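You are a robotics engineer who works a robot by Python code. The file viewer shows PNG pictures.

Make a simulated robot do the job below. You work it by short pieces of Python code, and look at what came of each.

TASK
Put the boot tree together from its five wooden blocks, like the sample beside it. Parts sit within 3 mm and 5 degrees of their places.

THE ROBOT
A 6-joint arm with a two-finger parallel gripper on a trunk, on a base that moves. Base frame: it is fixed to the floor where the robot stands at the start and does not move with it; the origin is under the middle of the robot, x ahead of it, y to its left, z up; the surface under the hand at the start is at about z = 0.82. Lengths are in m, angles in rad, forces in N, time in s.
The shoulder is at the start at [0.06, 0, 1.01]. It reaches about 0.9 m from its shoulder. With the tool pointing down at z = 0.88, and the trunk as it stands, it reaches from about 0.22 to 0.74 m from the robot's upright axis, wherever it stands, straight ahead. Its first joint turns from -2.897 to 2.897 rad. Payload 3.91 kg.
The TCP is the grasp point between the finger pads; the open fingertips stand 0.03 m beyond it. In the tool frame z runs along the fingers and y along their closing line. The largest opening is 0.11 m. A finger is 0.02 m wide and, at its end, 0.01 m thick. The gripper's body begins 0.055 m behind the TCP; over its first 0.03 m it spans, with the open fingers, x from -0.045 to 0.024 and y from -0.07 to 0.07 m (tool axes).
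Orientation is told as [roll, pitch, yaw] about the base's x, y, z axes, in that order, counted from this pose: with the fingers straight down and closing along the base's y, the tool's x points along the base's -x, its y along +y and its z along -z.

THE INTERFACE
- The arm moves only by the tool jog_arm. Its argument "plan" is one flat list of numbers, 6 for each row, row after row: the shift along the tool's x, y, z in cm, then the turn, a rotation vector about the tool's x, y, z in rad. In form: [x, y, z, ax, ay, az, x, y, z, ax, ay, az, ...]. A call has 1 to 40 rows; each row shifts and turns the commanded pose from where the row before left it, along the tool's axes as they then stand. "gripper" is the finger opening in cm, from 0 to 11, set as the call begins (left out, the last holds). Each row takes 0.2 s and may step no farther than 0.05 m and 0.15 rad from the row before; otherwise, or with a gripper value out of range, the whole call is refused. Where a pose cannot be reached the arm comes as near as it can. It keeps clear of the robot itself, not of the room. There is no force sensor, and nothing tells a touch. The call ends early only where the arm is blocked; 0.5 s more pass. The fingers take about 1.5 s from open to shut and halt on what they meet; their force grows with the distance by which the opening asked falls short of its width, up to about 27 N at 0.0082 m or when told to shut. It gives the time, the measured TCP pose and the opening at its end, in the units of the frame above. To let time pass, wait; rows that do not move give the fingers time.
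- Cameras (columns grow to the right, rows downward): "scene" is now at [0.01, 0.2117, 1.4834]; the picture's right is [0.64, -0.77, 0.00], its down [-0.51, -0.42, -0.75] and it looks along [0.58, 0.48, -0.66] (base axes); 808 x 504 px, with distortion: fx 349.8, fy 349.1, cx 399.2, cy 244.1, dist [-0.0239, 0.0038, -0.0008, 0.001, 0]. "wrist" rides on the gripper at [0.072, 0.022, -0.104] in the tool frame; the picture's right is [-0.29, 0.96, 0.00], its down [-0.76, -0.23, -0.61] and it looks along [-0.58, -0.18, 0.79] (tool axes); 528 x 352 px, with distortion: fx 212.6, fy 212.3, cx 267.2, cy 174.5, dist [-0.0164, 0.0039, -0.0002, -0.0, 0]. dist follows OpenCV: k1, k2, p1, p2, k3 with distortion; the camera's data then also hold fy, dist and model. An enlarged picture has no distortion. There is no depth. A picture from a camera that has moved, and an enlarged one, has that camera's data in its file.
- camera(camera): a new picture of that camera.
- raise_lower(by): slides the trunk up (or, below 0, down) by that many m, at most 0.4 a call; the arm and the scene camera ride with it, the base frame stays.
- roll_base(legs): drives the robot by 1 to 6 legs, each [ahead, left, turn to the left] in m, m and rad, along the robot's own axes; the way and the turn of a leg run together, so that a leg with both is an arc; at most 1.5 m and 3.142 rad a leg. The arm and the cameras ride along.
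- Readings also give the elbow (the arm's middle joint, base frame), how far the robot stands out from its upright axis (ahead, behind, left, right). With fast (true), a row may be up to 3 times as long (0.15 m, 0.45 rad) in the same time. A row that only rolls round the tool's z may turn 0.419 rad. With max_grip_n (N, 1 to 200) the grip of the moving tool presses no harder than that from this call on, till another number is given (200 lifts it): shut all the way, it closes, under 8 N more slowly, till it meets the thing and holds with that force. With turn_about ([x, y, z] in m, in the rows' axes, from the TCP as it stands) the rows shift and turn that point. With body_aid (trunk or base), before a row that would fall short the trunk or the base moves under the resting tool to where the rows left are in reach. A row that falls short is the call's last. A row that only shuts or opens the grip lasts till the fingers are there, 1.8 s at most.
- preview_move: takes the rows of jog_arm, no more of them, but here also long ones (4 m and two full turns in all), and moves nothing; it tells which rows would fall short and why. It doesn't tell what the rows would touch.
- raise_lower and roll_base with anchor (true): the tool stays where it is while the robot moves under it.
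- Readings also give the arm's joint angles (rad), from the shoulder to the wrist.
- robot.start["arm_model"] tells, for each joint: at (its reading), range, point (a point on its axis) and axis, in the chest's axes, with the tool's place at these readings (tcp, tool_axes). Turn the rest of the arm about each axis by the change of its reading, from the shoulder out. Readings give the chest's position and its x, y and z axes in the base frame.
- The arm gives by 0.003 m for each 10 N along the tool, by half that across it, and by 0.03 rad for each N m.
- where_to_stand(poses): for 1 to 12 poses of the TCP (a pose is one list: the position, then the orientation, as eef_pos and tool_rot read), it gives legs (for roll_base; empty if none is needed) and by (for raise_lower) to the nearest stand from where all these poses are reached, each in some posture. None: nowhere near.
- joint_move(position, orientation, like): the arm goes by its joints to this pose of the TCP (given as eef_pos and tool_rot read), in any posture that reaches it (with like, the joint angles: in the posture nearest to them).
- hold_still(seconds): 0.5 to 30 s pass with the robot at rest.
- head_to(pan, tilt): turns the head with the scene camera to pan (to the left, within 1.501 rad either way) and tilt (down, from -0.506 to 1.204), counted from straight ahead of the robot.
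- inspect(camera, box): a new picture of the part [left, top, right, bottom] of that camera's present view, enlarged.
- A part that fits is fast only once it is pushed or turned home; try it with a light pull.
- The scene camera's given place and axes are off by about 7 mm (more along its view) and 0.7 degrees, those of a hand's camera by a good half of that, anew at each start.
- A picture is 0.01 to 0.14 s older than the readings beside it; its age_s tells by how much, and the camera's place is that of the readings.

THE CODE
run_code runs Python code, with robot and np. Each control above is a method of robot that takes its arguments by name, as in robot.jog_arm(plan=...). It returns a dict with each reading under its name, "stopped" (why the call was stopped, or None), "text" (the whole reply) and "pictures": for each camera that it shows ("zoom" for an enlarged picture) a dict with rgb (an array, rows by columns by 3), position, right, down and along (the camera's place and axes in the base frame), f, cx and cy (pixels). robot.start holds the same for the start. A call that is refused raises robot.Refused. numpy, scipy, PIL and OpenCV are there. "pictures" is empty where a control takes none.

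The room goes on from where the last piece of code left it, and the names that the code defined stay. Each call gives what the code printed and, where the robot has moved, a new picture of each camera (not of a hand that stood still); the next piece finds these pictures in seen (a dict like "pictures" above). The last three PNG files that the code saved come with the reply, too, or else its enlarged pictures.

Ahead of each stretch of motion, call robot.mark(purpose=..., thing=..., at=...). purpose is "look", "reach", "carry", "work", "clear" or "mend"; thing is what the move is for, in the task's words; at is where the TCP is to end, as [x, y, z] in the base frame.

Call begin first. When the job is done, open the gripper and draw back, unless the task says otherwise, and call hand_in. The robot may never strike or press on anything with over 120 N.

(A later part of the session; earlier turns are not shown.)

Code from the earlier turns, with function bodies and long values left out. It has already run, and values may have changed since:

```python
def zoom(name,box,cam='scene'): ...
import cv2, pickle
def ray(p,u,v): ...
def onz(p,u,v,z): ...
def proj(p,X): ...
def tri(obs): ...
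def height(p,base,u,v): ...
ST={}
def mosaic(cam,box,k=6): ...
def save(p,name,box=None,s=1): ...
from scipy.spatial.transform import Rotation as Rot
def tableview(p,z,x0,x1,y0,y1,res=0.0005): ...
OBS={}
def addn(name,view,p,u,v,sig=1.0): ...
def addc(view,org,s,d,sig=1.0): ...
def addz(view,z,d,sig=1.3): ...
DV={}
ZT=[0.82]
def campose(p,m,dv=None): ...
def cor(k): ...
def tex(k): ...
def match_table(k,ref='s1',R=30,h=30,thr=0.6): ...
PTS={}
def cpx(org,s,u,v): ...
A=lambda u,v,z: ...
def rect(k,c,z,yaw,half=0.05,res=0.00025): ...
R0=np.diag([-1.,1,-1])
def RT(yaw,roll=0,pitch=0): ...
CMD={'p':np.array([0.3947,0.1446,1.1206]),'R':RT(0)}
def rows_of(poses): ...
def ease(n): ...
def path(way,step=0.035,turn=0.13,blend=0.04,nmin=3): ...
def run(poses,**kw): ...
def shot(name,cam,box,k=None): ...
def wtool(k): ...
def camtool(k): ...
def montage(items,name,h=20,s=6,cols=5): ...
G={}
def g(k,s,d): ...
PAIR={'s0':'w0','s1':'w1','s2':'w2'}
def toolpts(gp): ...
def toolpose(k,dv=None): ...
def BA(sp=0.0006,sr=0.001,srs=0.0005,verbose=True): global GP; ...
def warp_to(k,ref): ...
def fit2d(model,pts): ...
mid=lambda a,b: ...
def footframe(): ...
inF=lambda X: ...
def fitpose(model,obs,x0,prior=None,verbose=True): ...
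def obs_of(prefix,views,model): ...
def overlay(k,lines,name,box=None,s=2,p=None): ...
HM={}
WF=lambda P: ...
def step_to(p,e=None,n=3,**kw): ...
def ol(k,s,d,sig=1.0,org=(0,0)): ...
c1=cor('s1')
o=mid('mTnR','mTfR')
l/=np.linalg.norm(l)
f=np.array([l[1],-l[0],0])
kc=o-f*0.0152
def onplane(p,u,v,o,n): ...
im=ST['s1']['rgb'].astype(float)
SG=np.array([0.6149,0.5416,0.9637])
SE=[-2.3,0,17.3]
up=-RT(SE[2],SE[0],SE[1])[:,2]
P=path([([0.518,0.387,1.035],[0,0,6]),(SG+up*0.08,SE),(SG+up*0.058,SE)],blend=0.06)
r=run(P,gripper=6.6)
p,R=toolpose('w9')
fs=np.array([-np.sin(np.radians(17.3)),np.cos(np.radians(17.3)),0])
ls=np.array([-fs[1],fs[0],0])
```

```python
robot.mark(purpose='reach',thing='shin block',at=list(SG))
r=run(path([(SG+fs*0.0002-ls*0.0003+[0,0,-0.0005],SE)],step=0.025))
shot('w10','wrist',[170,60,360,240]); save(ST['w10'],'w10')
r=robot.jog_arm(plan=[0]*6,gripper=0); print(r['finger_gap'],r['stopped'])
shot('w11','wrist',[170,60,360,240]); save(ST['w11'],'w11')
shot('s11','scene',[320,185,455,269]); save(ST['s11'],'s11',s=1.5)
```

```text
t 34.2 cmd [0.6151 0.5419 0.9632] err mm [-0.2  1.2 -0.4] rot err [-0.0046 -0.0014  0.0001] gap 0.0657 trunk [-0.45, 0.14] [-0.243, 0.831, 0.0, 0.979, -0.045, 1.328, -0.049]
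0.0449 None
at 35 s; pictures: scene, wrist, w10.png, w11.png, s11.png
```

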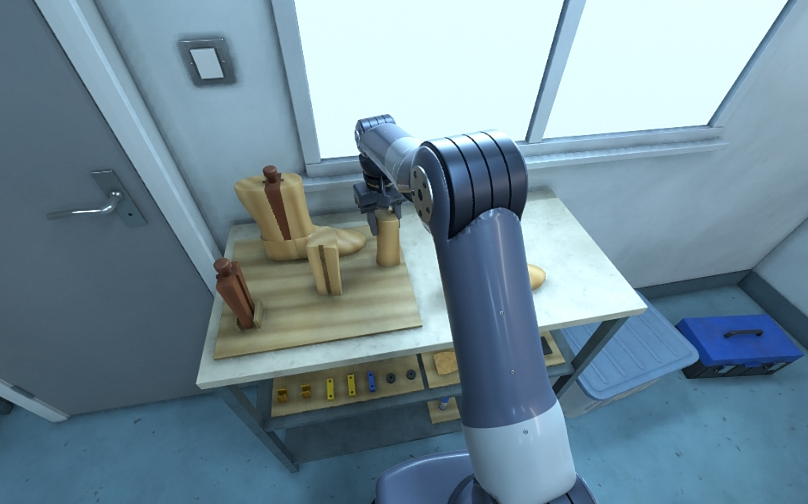

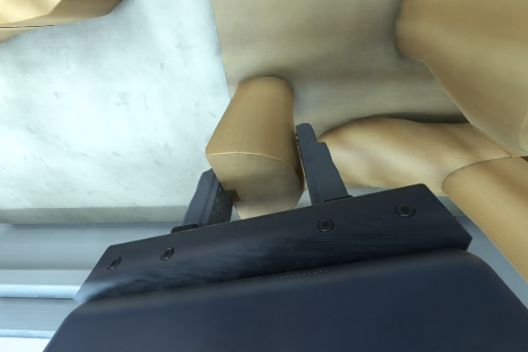

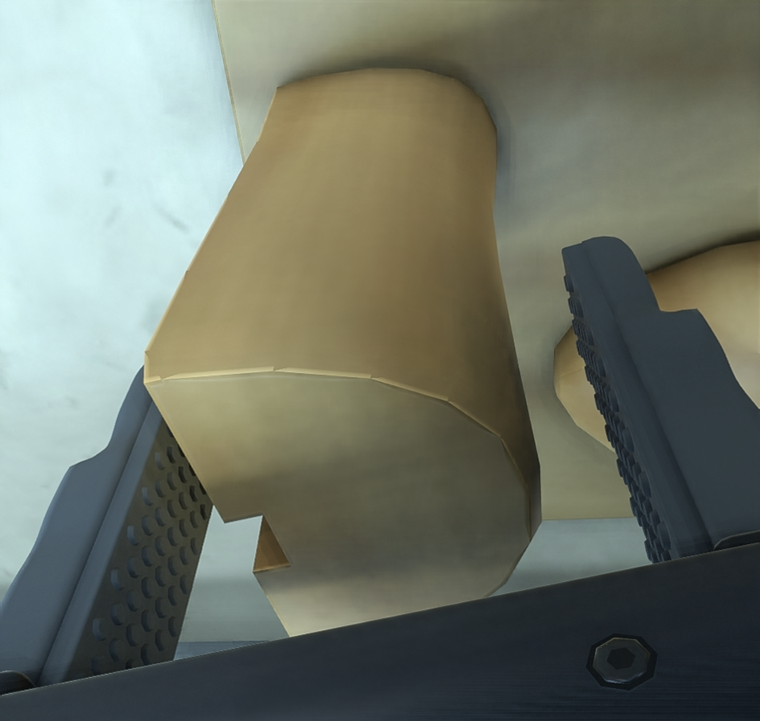

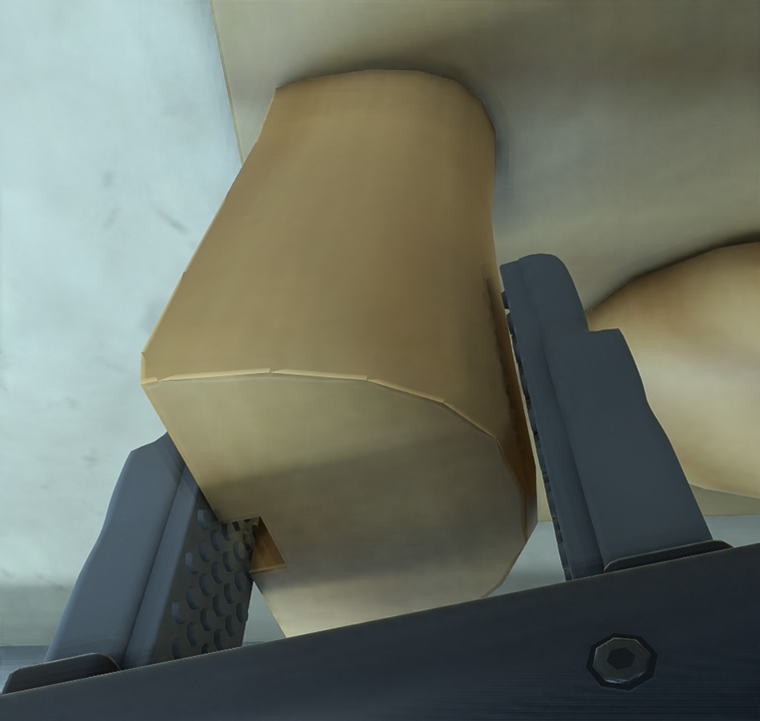

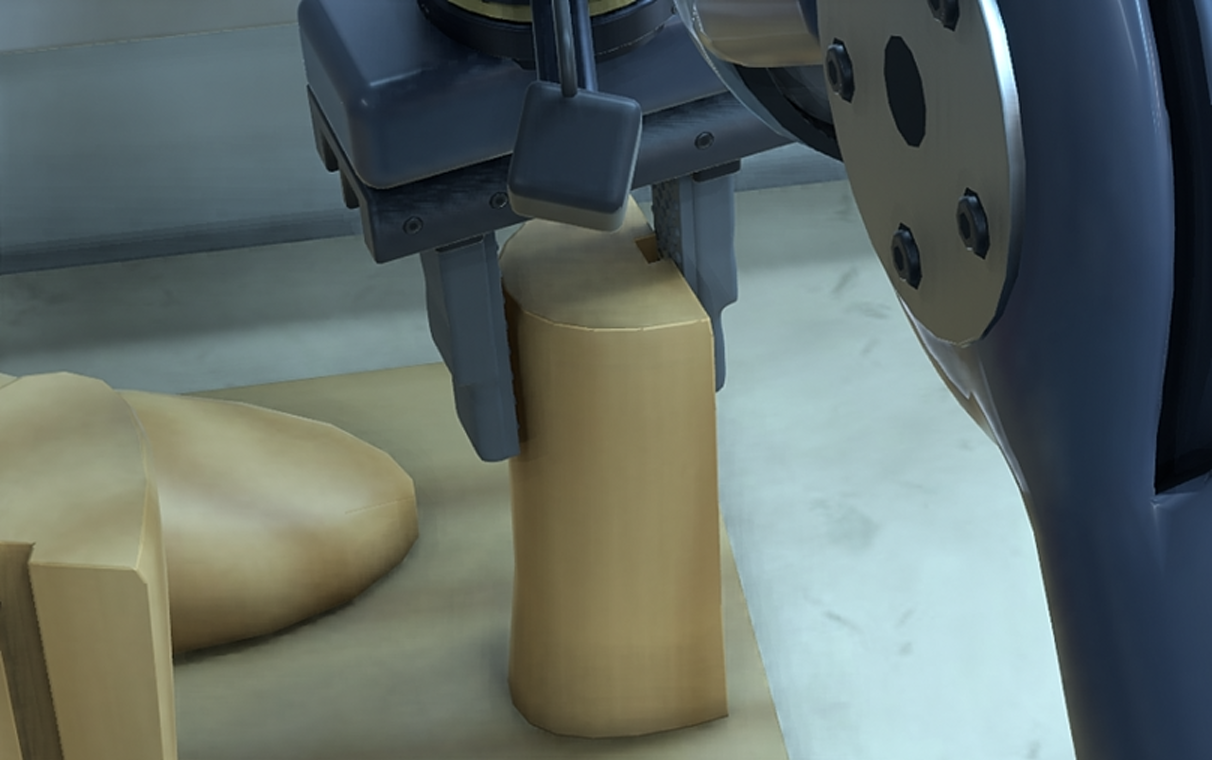

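```python
T=WF((21.3,0,0)); T[2]=1.0243
robot.mark(purpose='carry',thing='shin block',at=list(T))
E=[-2.3,0,-174.9]
P=path([([0.612,0.536,1.03],[-2.3,0,12]),([0.575,0.44,1.082],[-2.3,0,-80]),(T+[0,0,0.055],E),(T+[0,0,0.031],E)],blend=0.05,step=0.03,turn=0.14)
print(len(P),robot.preview_move(plan=rows_of(P))['text'])
print(np.array([np.r_[p,np.degrees(Rot.from_matrix(R@R0).as_euler('xyz')[2])] for p,R in P]))
```

```text
37 every row is in reach
[[   0.6151    0.5418    0.9645   17.1957]
 [   0.6149    0.5414    0.9685   16.8829]
 [   0.6146    0.5408    0.975    16.3615]
 [   0.6141    0.54      0.9842   15.6315]
 [   0.6136    0.539     0.9961   14.693 ]
 [   0.6123    0.5361    1.0098   11.947 ]
 [   0.6103    0.5312    1.0202    7.3558]
 [   0.6081    0.5257    1.028     2.0584]
 [   0.6057    0.5194    1.0348   -3.9454]
 [   0.6029    0.5124    1.0408  -10.6555]
 [   0.5999    0.5046    1.0464  -18.0719]
 [   0.5968    0.4964    1.0514  -25.9086]
 [   0.5936    0.4883    1.0559  -33.7488]
 [   0.5904    0.4801    1.0603  -41.5891]
 [   0.5872    0.4717    1.0644  -49.4293]
 [   0.5839    0.4632    1.0682  -57.2695]
 [   0.5804    0.4543    1.0715  -65.1097]
 [   0.5769    0.4453    1.0744  -72.9499]
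 [   0.5732    0.4359    1.0768  -80.7902]
 [   0.5694    0.4263    1.0787  -88.6304]
 [   0.5654    0.4164    1.08    -96.4706]
 [   0.5613    0.4061    1.0808 -104.3108]
 [   0.5571    0.3956    1.081  -112.1511]
 [   0.5527    0.3848    1.0809 -119.9913]
 [   0.5483    0.3739    1.0806 -127.8315]
 [   0.544     0.3631    1.0804 -135.6682]
 [   0.5398    0.3529    1.0802 -143.0846]
 [   0.5361    0.3436    1.0798 -149.7947]
 [   0.5328    0.3353    1.0791 -155.7985]
 [   0.5298    0.328     1.0781 -161.096 ]
 [   0.5273    0.3216    1.0768 -165.6871]
 [   0.5251    0.3163    1.0751 -169.5719]
 [   0.5233    0.3119    1.0726 -172.7503]
 [   0.5221    0.3089    1.0672 -174.9   ]
 [   0.5221    0.3089    1.0606 -174.9   ]
 [   0.5221    0.3089    1.0566 -174.9   ]
 [   0.5221    0.3089    1.0553 -174.9   ]]
at 35 s; pictures: scene, wrist
```

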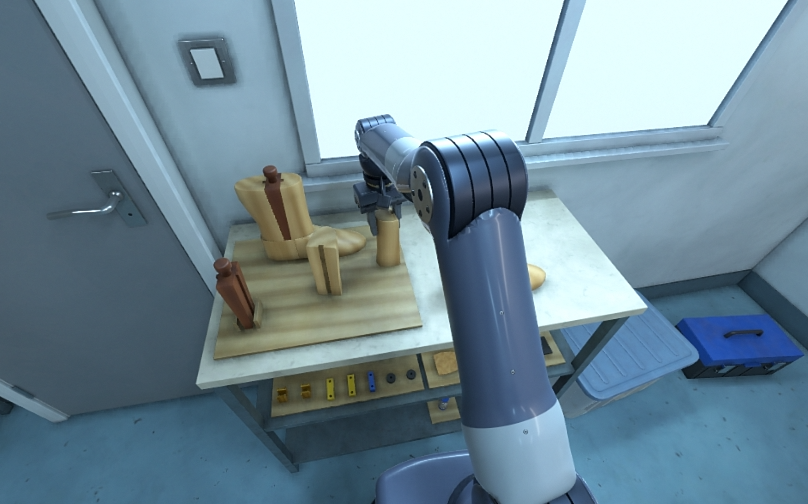

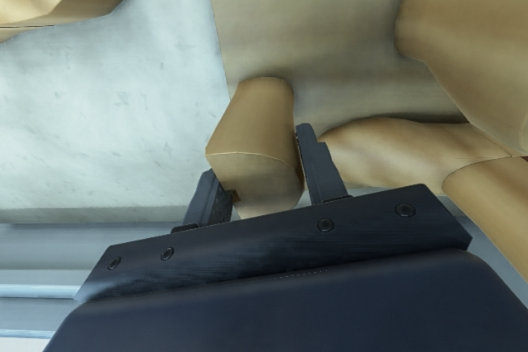

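```python
r=run(P)
shot('w12','wrist',[60,0,460,240]); save(ST['w12'],'w12',s=0.9)
shot('s12','scene',[425,160,560,310]); save(ST['s12'],'s12',s=1.3); PAIR['s12']='w12'
```

```text
t 42.9 cmd [0.5221 0.3089 1.0553] err mm [0.6 0.8 0.7] rot err [-0.0042  0.0006  0.0046] gap 0.0449 trunk [-0.45, 0.14] [0.237, 0.503, 0.0, 1.225, 0.035, 1.429, 2.805]
at 43 s; pictures: scene, wrist, w12.png, s12.png
```

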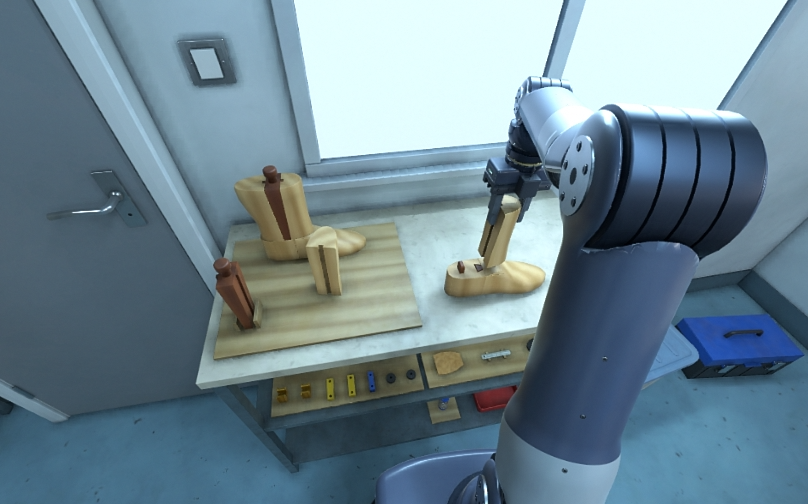

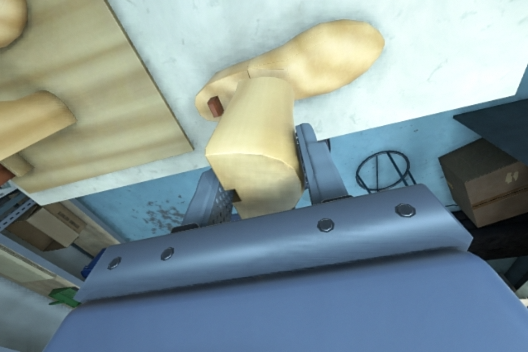

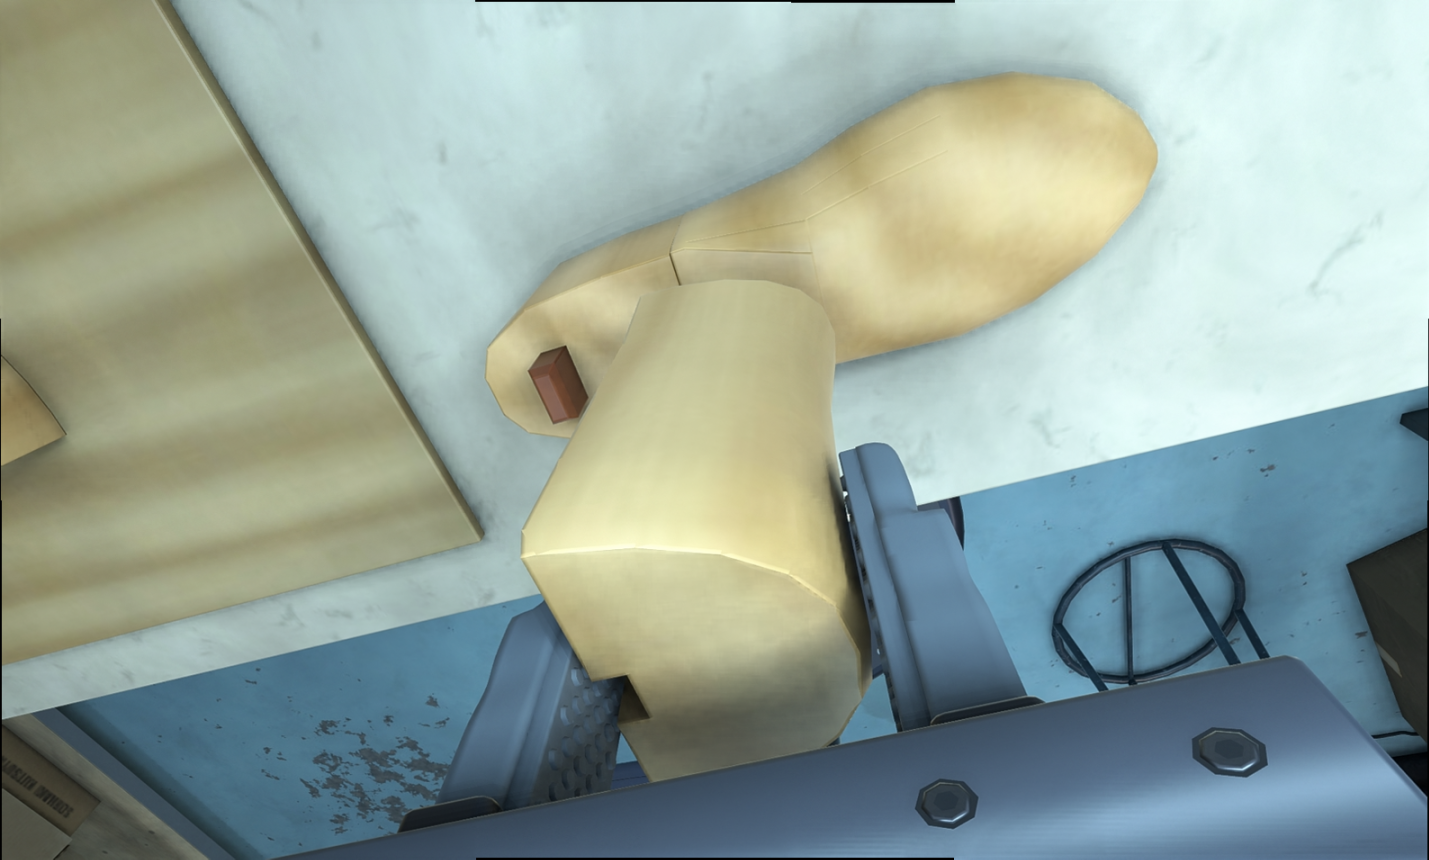

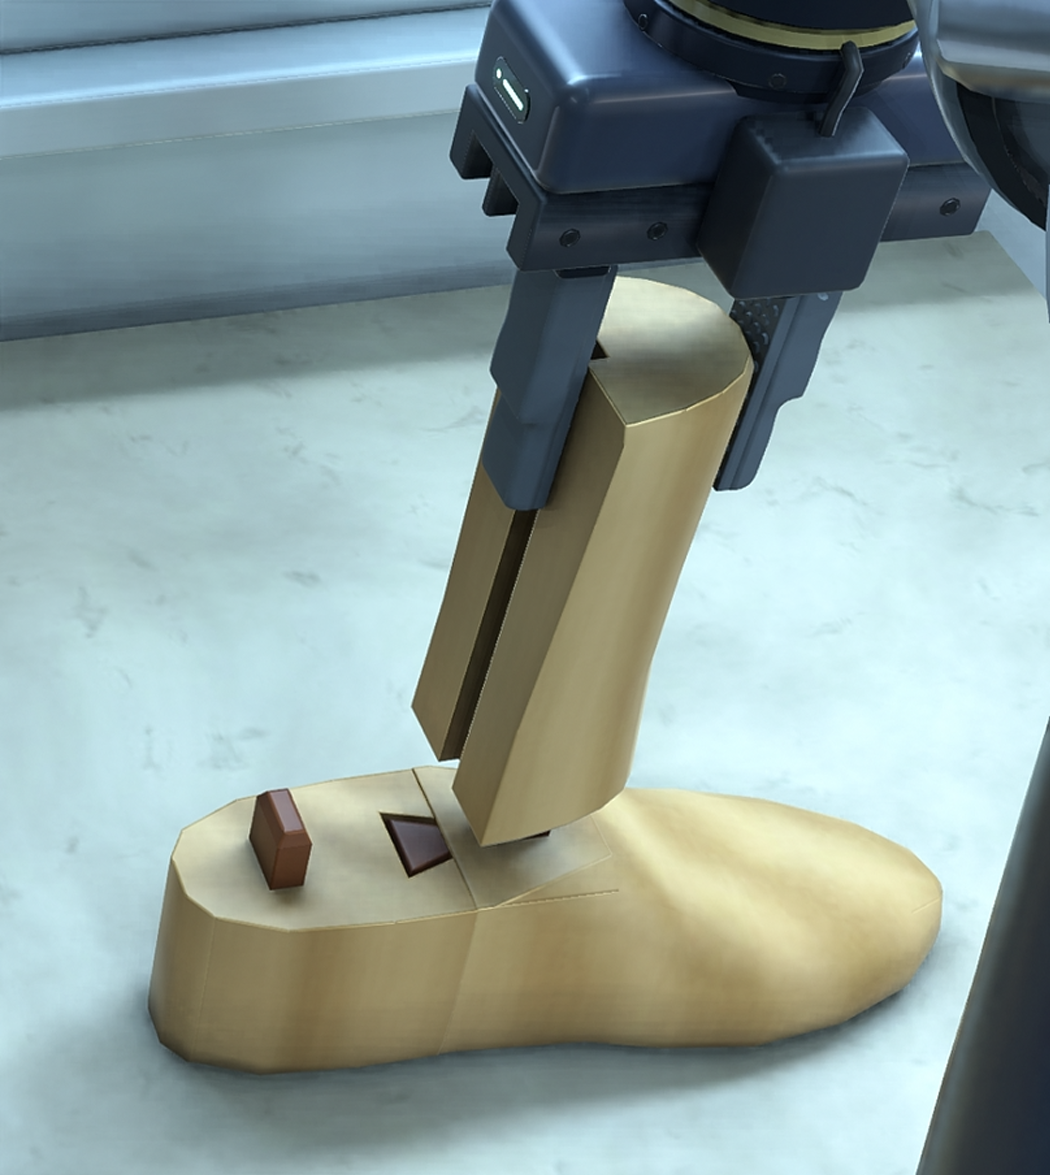

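```python
addc('s12',(0,0),1.3,dict(gTn=(476,910),gTf=(413,768),gBR=(411,877),gBL=(379,813),g2R=(292,929),g1R=(215,917),gtr=(270,890),gtf=(303,885),gtnf=(549,835),gA=(612,856),gL=(618,890),g1L=(181,829),g0L=(171,856),g2L=(238,799),gtrL=(249,836)))
addc('w12',(0,0),.9,dict(gTf=(671,253),g2L=(527,307),g1L=(487,350),g0L=(486,377),g1R=(529,432),gtrL=(541,352),cTR=(1,1)),1.5); OBS['cTR'].pop('w12')
for k in ['w12','s12']: match_table(k,R=10)
BA()
FO,FR_=footframe()
for n in PTS:
    if n[0]=='g': print(n,inF(PTS[n]))
FM=dict(Tn=(-0.3,-27.3,0),Tf=(-0.3,27.3,0),tnr=(12,-5,0),tnf=(29.8,-5,0),tfr=(12,5,0),A=(44.6,-15.2,0.3),L=(44.9,-23.4,-5.2))
for n in ['BR','BL','2R','2L','1R','1L','0R','0L','tr','tf']: FM[n]=tuple(np.array(HM[n])+[-0.6,0,0])
FM['trL']=(-55.7,9.9,0)
xf,Wf=fitpose(FM,obs_of('g',['s12','w12','w8','s8'],FM),[0]*6,prior=[5,5,.3,.2,.2,5])
LM=dict(BL=(0,27,0),BR=(0,-27,0),gBL=(0,5.1,0),gBR=(0,-5.1,0),TL=(7.2,29.3,150),TR=(7.2,-29.3,150),gL=(7,5.1,150),gR=(7,-5.1,150),gbL=(12.6,5,150),gbR=(12.6,-5,150))
ob=ol('s12',1.3,dict(BL=(412,707),gBL=(440,761),gBR=(453,790),BR=(482,846),TR=(626,427),gR=(590,361),gbR=(608,356)))+ol('w12',.9,dict(TL=(523,556),gL=(591,681),gbL=(628,676),gbR=(650,716),gR=(618,724),BL=(640,298)),2)
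xs_,Ws=fitpose(LM,ob,[-7,0,31,0,0,0])
p,R=toolpose('w12'); print('tool',p,(p-CMD['p'])*1e3,Rot.from_matrix(R@CMD['R'].T).as_rotvec())
```

```text
w12 matches 29 [0.0013 0.0009 0.    ]
s12 matches 61 [-0.      0.0001  0.    ]
scene [-0.0081  0.     -0.0065  0.0117  0.0003 -0.0089] [0.0006 0.0006 0.001  0.0004 0.0007 0.0007]
wrist [ 0.001  -0.0019  0.001  -0.0019 -0.0006 -0.0041] [0.0001 0.0004 0.0006 0.0005 0.0007 0.0008]
zt 0.8193 0.0008 it 7 GP [ 0.0094  0.0558  0.03    0.023  -0.0638  0.046   0.0252]
s0 [ 0.     -0.      0.0002 -0.      0.0003  0.0002] rms 0.32 217
s1 [ 0.0001 -0.0001 -0.0001  0.0001 -0.      0.    ] rms 0.23 263
s12 [-0.0001  0.0002  0.     -0.0001 -0.     -0.0001] rms 0.32 76
s2 [-0.0001  0.0001 -0.0001 -0.0003 -0.      0.    ] rms 0.18 53
s3 [-0.     -0.      0.     -0.0001 -0.0001  0.0001] rms 0.88 27
s4 [ 0.0001  0.0001 -0.0001  0.0001 -0.      0.0001] rms 0.53 13
s5 [-0.      0.      0.     -0.0001 -0.      0.    ] rms 0.54 66
s6 [ 0.0002 -0.      0.      0.0001  0.     -0.0002] rms 0.27 44
s8 [-0.0001 -0.     -0.0001  0.0001 -0.0002 -0.0001] rms 0.31 26
s9 [-0.     -0.0001  0.0001 -0.      0.      0.    ] rms 0.26 36
w0 [-0.0003 -0.0002 -0.0002 -0.0008 -0.     -0.0017] rms 0.15 134
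w1 [-0.0003  0.0008 -0.0009 -0.0003 -0.0006 -0.0006] rms 0.21 135
w12 [-0.0005 -0.0001  0.0002 -0.0008  0.001   0.0015] rms 0.4 35
w2 [-0.     -0.0013  0.0004 -0.0008  0.0011  0.0011] rms 0.25 132
w3 [ 0.0002  0.0009 -0.0005 -0.0001  0.0004  0.0005] rms 0.32 94
w4 [ 0.     -0.0007 -0.0004 -0.0003  0.0001 -0.0001] rms 0.34 6
w5 [-0.0005 -0.0002  0.0009 -0.0015  0.0006 -0.0001] rms 0.27 101
w6 [ 0.0002  0.0003 -0.0002 -0.     -0.0002 -0.0005] rms 0.3 26
w8 [0.0007 0.0006 0.001  0.0012 0.0003 0.0007] rms 0.36 27
w9 [ 0.0005 -0.0002 -0.0004  0.0001 -0.001   0.0002] rms 0.19 107
big kTnR s3 [-0.0729 -3.1826]
big H0R s3 [2.5857 0.0268]
big H2R s3 [-1.5712 -2.5342]
big T_62_112 s5 [-4.8449 -1.903 ]
tool []
gTn [ -1.1 -27.4   1. ]
gtnr [11.8 -4.3  0.2]
gtnf [29.5 -4.6  0.3]
gtfr [11.   4.1  2.4]
gA [ 45.  -14.3  -0.2]
gL [ 44.3 -23.3  -5. ]
gBR [-16.4 -13.6   1.9]
g2R [-55.2 -25.6   1.5]
g1R [-74.1 -16.8   0.4]
gtr [-55.9  -9.8   0.3]
gtf [-46.  -10.    0.5]
gTf [-0.2 27.5  0.2]
gBL [ -95.8 -134.6  179.1]
g1L [-74.4  15.8   0.9]
g0L [-79.9   7.    0.2]
g2L [-54.3  25.1  -0.3]
gtrL [-55.9   9.9   0.9]
pose [-0.13  0.25  0.15  0.1   0.1   0.19] +- [0.09 0.12 0.16 0.2  0.14 0.11]
[('tfr', 's8', array([-0.4,  1.9])), ('BR', 's12', array([-2.6,  0.7])), ('2R', 's12', array([-2.8,  0.2])), ('1L', 'w12', array([-0.5, -2.4])), ('2L', 'w12', array([-2.5,  1.4]))]
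pose [-6.76 -3.13 31.61 -0.36 -0.32  0.85] +- [0.23 0.31 0.21 0.14 0.11 0.39]
[('TR', 's12', array([ 2. , -1.7])), ('gR', 's12', array([-2.6, -0.1]))]
tool [0.5218 0.3093 1.0559] [-0.3392  0.3613  0.5773] [-0.0049  0.0038  0.0046]
at 43 s; pictures: none, as the robot has not moved
```

```python
OBS.pop('gBL')
r=step_to(CMD['p']+FR_@np.array([-0.2,3.0,-5])/1e3,[-2.3,0,-175.4])
shot('w13','wrist',[170,20,400,220]); save(ST['w13'],'w13',s=1.2)
shot('s13','scene',[425,160,560,310]); save(ST['s13'],'s13',s=1.3); PAIR['s13']='w13'
```

```text
t 43.9 cmd [0.5251 0.3094 1.0503] err mm [-0.1  1.1  1.2] rot err [-0.0055  0.0036  0.0073] gap 0.0449 trunk [-0.45, 0.14] [0.236, 0.513, 0.0, 1.223, 0.033, 1.421, 2.813]
at 44 s; pictures: scene, wrist, w13.png, s13.png
```

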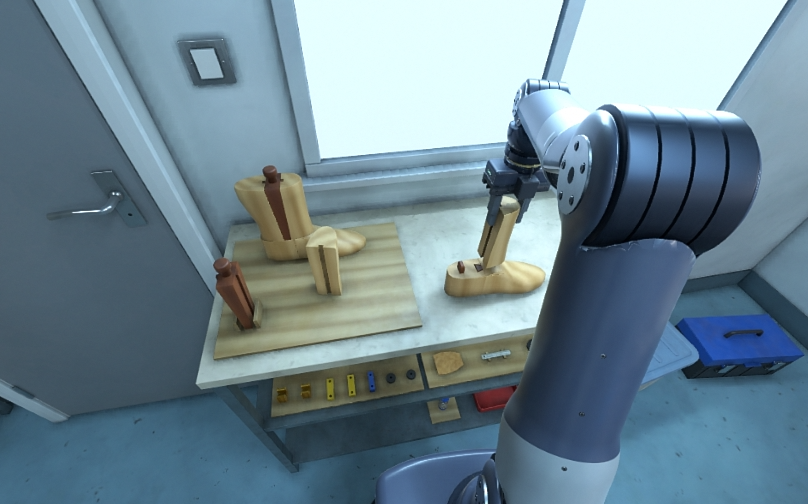

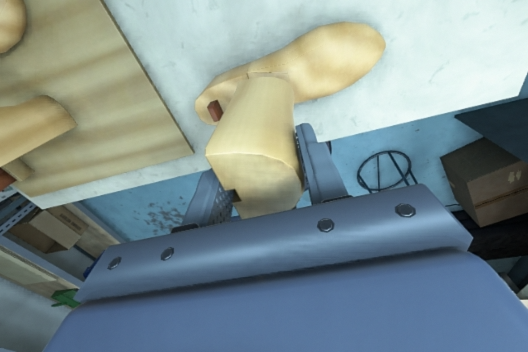

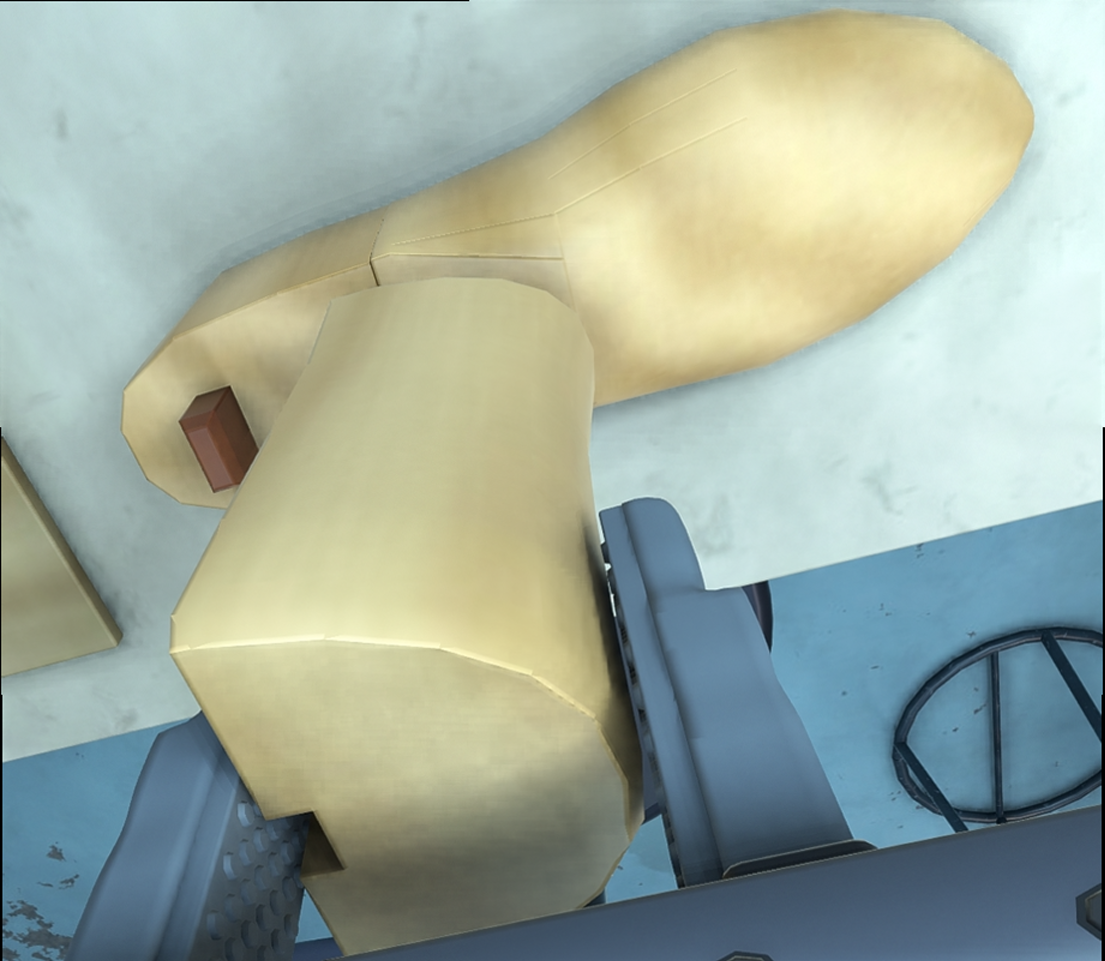

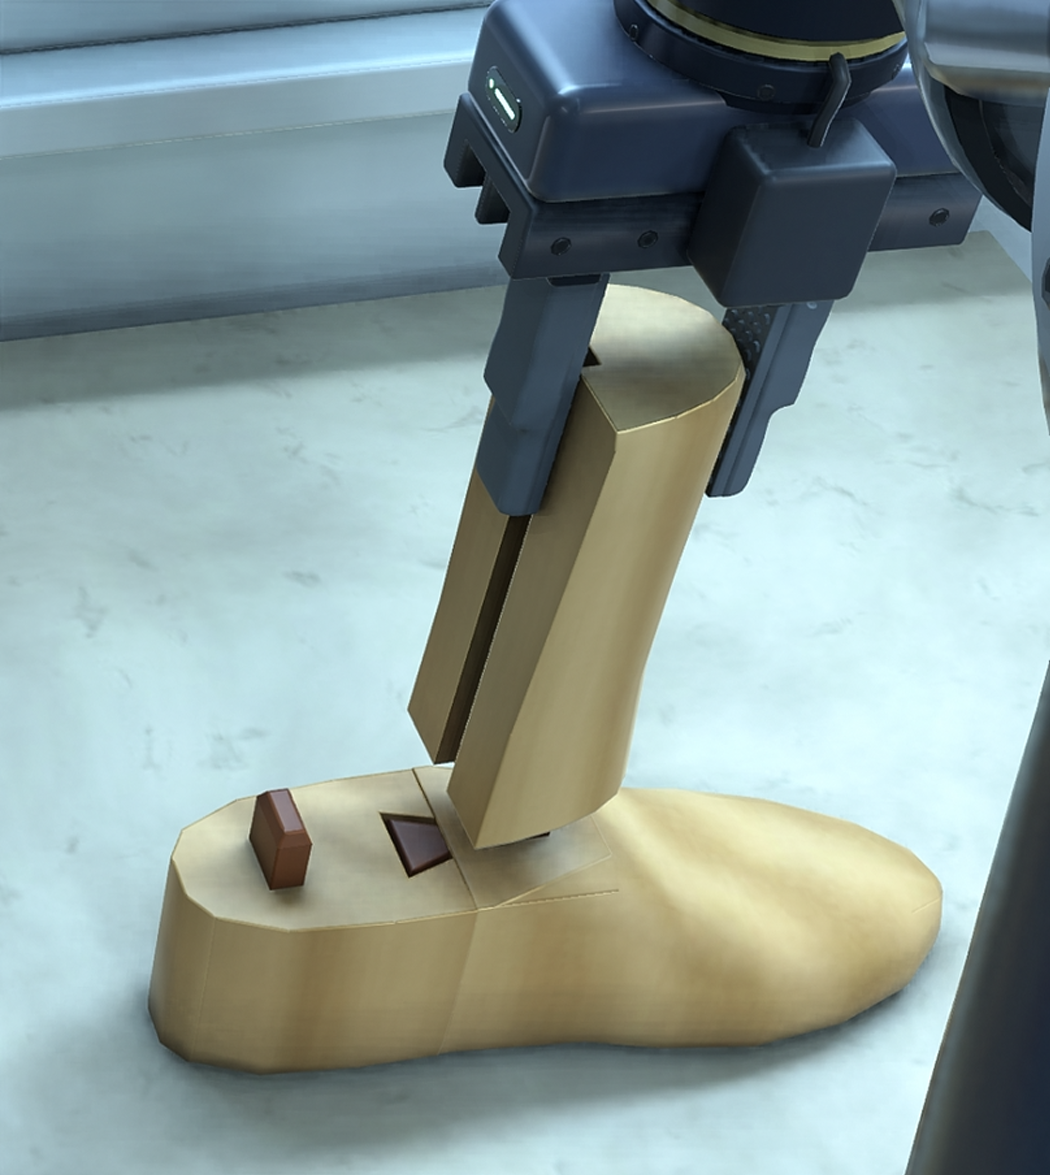

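```python
def track(ka,kb,uv,h=12,R=30,guess=None):
    a,b=ST[ka],ST[kb]; A=a['rgb'].astype(np.float32); B=b['rgb'].astype(np.float32)
    g0=np.array([(uv[0]-a['cx'])/a['f']*b['f']+b['cx'],(uv[1]-a['cy'])/a['f']*b['f']+b['cy']]) if guess is None else np.array(guess)
    t=cv2.getRectSubPix(A,(2*h+1,2*h+1),tuple(map(float,uv))); w=cv2.getRectSubPix(B,(2*(h+R)+1,)*2,tuple(map(float,g0)))
    c=cv2.matchTemplate(w,t,cv2.TM_CCOEFF_NORMED); i,j=np.unravel_index(c.argmax(),c.shape)
    if min(i,j)<1 or max(i,j)>2*R-1: return None,0
    di=0.5*(c[i-1,j]-c[i+1,j])/(c[i-1,j]-2*c[i,j]+c[i+1,j]); dj=0.5*(c[i,j-1]-c[i,j+1])/(c[i,j-1]-2*c[i,j]+c[i,j+1])
    return g0+[j+dj-R,i+di-R],c[i,j]
def track_static(ka,kb,prefix='g',R=12):
    n=0
    for nm in list(OBS):
        if nm.startswith(prefix) and ka in OBS[nm] and nm in PTS:
            x,y,s=OBS[nm][ka]; a=ST[ka]; gs=proj(cor(kb),PTS[nm])[0]
            if not(15<gs[0]<ST[kb]['rgb'].shape[1]-15 and 15<gs[1]<ST[kb]['rgb'].shape[0]-15): continue
            uv,c=track(ka,kb,(x*a['f']+a['cx'],y*a['f']+a['cy']),R=R,guess=gs)
            if c>0.9: addn(nm,kb,ST[kb],*uv,s*a['f']); n+=1
    print('tracked',kb,n)
def track_obs(ob,mp,R=30):
    out=[]
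    for n,k,u,v,s in ob:
        uv,c=track(k,mp[k],(u,v),R=R,h=9)
        if c>0.85: out.append((n,mp[k],*uv,s))
        else: print('lost',n,k,round(float(c),2))
    return out
track_static('s12','s13'); track_static('w12','w13')
for k in ['w13','s13']: match_table(k,R=10)
BA(verbose=False);FO,FR_=footframe()
xf,Wf=fitpose(FM,obs_of('g',['s12','w12','s13','w13'],FM),[0]*6,prior=[5,5,.3,.2,.2,5])
ob13=track_obs(ob,{'s12':'s13','w12':'w13'})
xs_,Ws=fitpose(LM,ob13,[-7,0,26,0,0,0]); print('mortise',inF(Ws((27.6,0,0))),'tenon',inF(Wf((20.9,0,25))))
```

```text
tracked s13 14
tracked w13 6
w13 matches 10 [0.0019 0.0009 0.    ]
s13 matches 60 [0. 0. 0.]
pose [-0.03  0.17  0.14  0.07  0.12  0.17] +- [0.09 0.15 0.18 0.19 0.15 0.14]
[('BR', 's12', array([-2.4,  0.8])), ('BR', 's13', array([-2.3,  0.8])), ('2R', 's12', array([-2.5,  0.2])), ('2R', 's13', array([-2.5,  0.2])), ('1L', 'w12', array([-0.2, -2.4])), ('1L', 'w13', array([-0.3, -2. ])), ('2L', 'w12', array([-2.1,  1.5]))]
pose [-6.26 -0.08 26.95 -0.46 -0.47  0.62] +- [0.25 0.34 0.25 0.16 0.12 0.38]
[('TR', 's13', array([ 1.1, -2.2])), ('gR', 's13', array([-3.6, -0.5])), ('BL', 'w13', array([ 3.1, -6.2]))]
mortise [21.3  0.2 27.2] tenon [20.9  0.2 25.1]
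at 44 s; pictures: none, as the robot has not moved
```

```python
r=step_to(CMD['p']+FR_@np.array([-0.4,0,-12])/1e3,[-2.3,0,-175.5],n=4)
shot('s14','scene',[425,160,560,310]); save(ST['s14'],'s14',s=1.0); PAIR['s14']='w14'
shot('w14','wrist',[170,20,400,220])
ob14=track_obs([o for o in ob13 if o[1]=='w13'],{'w13':'w14'})
for a,b in zip([o for o in ob13 if o[1]=='w13'],ob14): print(a[0],b[0],np.array(b[2:4])-a[2:4])
ob14=track_obs([o for o in ob13 if o[1]=='s13'],{'s13':'s14'},R=45)
DV['s14']=DV['s13']; ST['s14'].update({a:ST['s13'][a] for a in ['position','right','down','along']})
fitpose(LM,ob14,[-6.7,0,15,-.4,-.4,.5],prior=[5,.7,9,.3,.3,1])
```

```text
t 45.2 cmd [0.5251 0.3098 1.0383] err mm [1.2 1.  0.6] rot err [-0.0055  0.0036  0.0091] gap 0.0449 trunk [-0.45, 0.14] [0.234, 0.524, 0.0, 1.248, 0.033, 1.386, 2.815]
lost BL w13 0.78
TL TL [ 0.0711 -0.3743]
gL gL [ 0.0678 -0.1721]
gbL gbL [ 0.0007 -0.15  ]
gbR gbR [-0.0218 -0.0027]
gR gR [ 0.0681 -0.1437]
lost gBL s13 0.62
pose [-6.96  0.07 14.57 -0.29 -0.4   0.25] +- [0.55 0.67 0.91 0.22 0.18 0.63]
[('gBR', 's14', array([ 5.9, 29.1])), ('gR', 's14', array([-2.9, -0.1]))]
at 45 s; pictures: scene, wrist, s14.png
```

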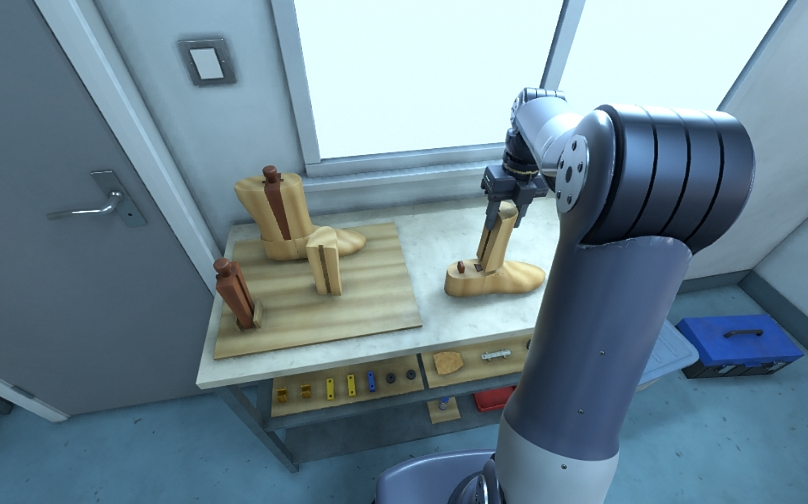

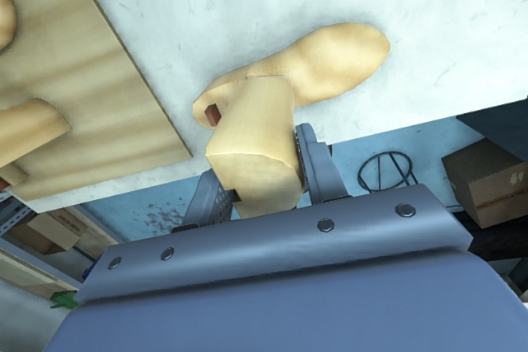

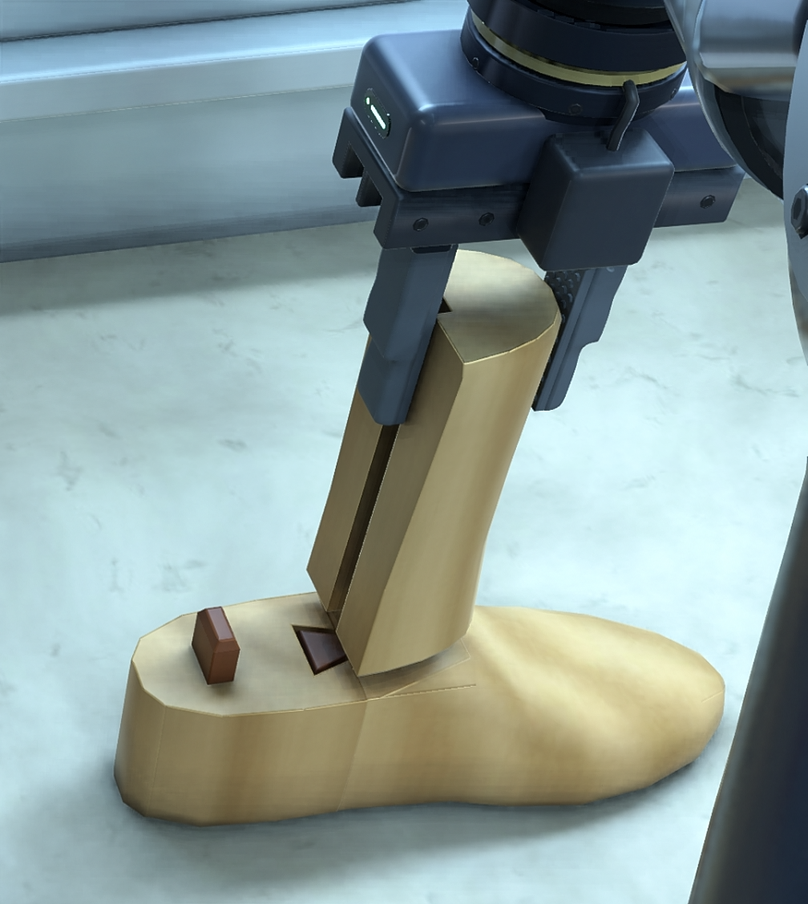

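```python
r=step_to(CMD['p']+FR_@np.array([0.2,0,-16.8])/1e3,[-2.5,0,-175.5],n=5)
shot('s15','scene',[425,170,560,310]); save(ST['s15'],'s15',s=1.3); PAIR['s15']='w15'
shot('w15','wrist',[170,20,400,220]); save(ST['w15'],'w15',s=1.2)
```

```text
t 46.6 cmd [0.5251 0.3096 1.0215] err mm [ 0.  -0.9  3.5] rot err [-0.0024 -0.0032  0.    ] gap 0.0448 trunk [-0.45, 0.14] [0.239, 0.531, 0.0, 1.279, 0.042, 1.339, 2.815]
at 47 s; pictures: scene, wrist, s15.png, w15.png
```

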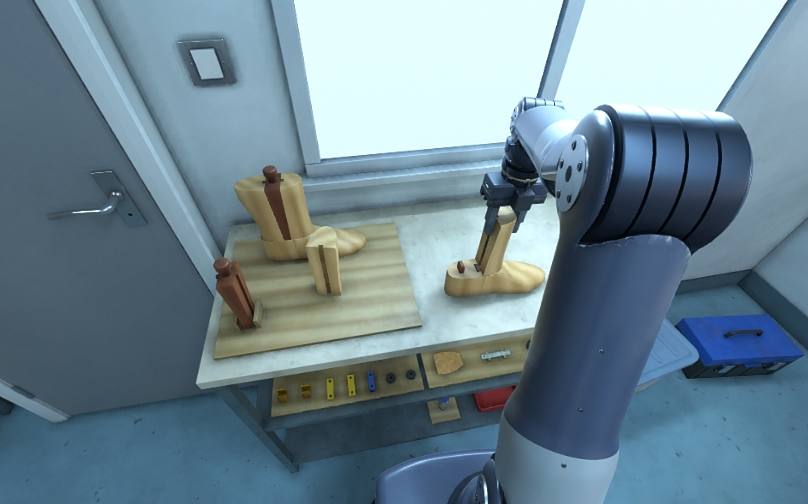

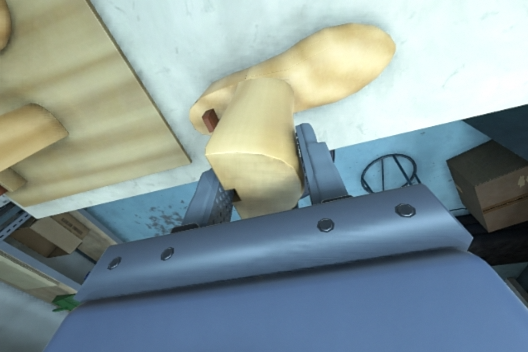

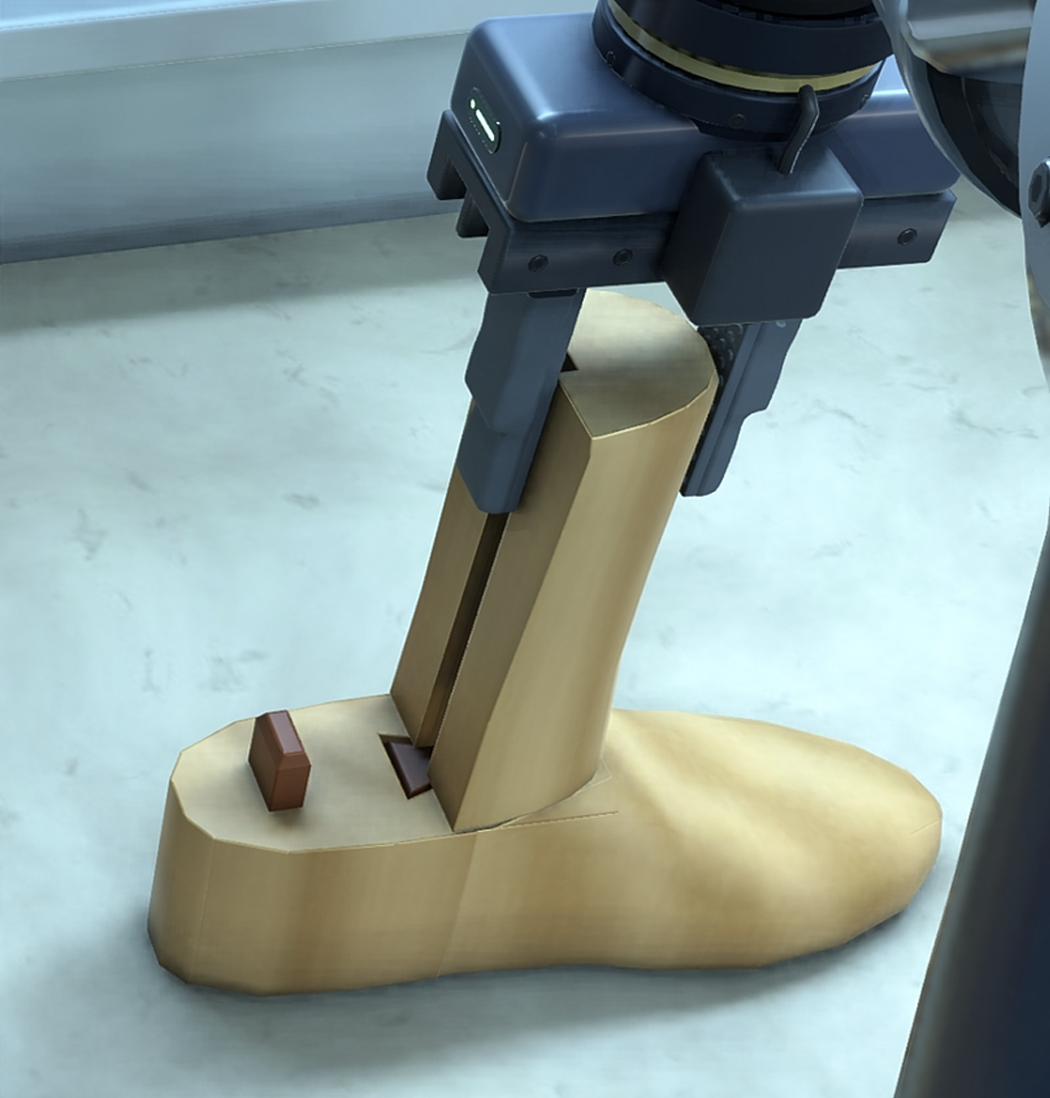

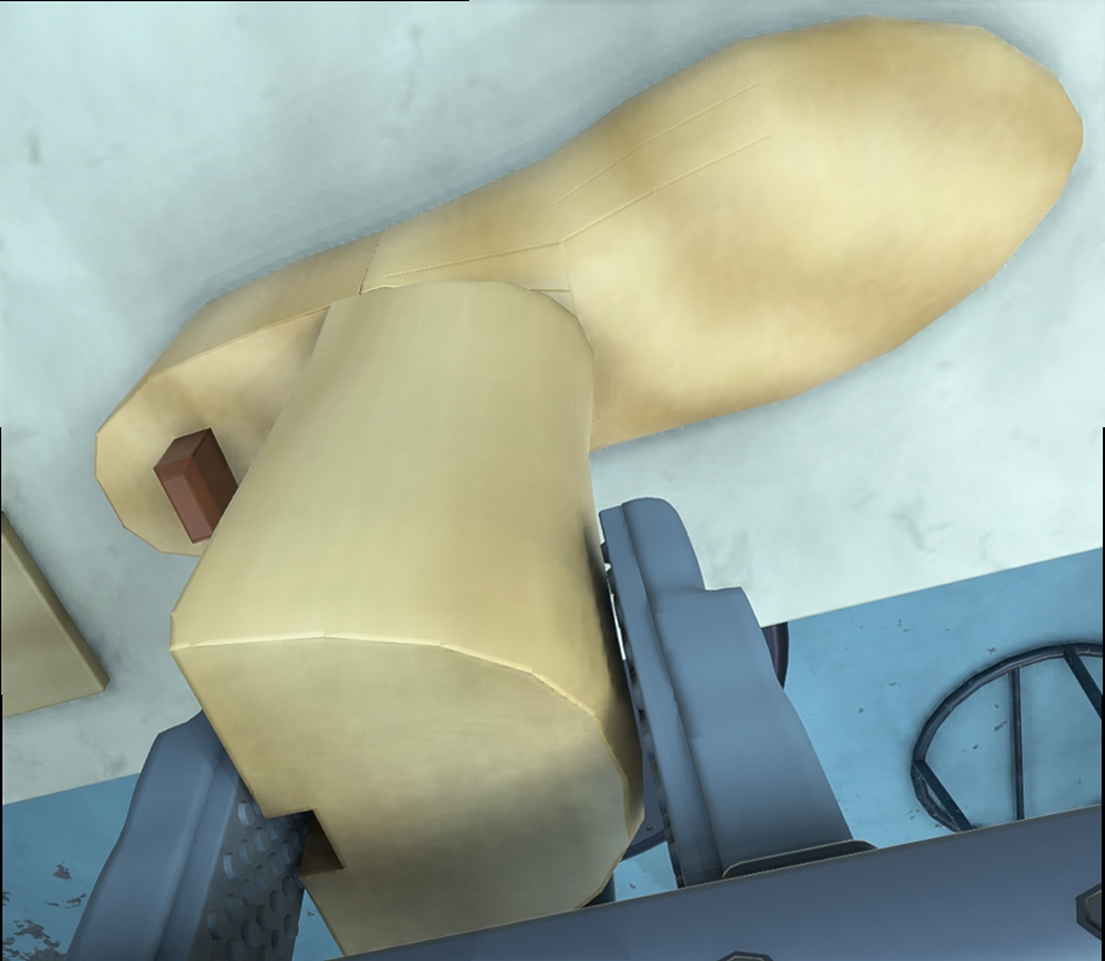

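```python
robot.mark(purpose='clear',thing='shin block',at=list(CMD['p']+[0,0,0.07]))
r=robot.jog_arm(plan=[0]*6,gripper=5.5); print(r['finger_gap'],r['t'])
fc=np.array([np.cos(np.radians(171.1)),np.sin(np.radians(171.1)),0]); lc=np.array([-fc[1],fc[0],0])
CG=(mid('cTL','cTR')+mid('cgL','cgR'))/2-fc*0.0331; CG[2]=0.960; CE=[-2.7,0,-98.9]; print(CG)
upc=-RT(CE[2],CE[0],CE[1])[:,2]
robot.mark(purpose='reach',thing='calf block',at=list(CG))
P=path([(CMD['p']+[0,0,0.10],[-2.5,0,-175.5]),(CG+upc*0.125,CE),(CG+upc*0.06,CE)],blend=0.045,step=0.04)
print(len(P)); print(np.array([p for p,R in P])[:8])
r=run(P,gripper=8.8)
shot('w16','wrist',[60,0,460,240]); save(ST['w16'],'w16',s=0.9)
shot('s16','scene',[200,170,380,340]); save(ST['s16'],'s16',s=1.0); PAIR['s16']='w16'
```

```text
0.0549 47.1
[0.5585 0.6714 0.96  ]
20
[[0.5251 0.3096 1.0247]
 [0.5251 0.3096 1.0343]
 [0.5251 0.3096 1.0504]
 [0.5251 0.3096 1.0728]
 [0.5256 0.3146 1.1009]
 [0.5286 0.3422 1.1172]
 [0.5323 0.3759 1.1148]
 [0.536  0.4097 1.1113]]
t 51.4 cmd [0.5613 0.671  1.0199] err mm [ 0.2  1.2 -0.6] rot err [-0.0011  0.0061  0.0021] gap 0.0876 trunk [-0.45, 0.14] [-0.464, 0.796, 0.0, 0.867, 0.03, 1.52, 2.185]
at 51 s; pictures: scene, wrist, w16.png, s16.png
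```

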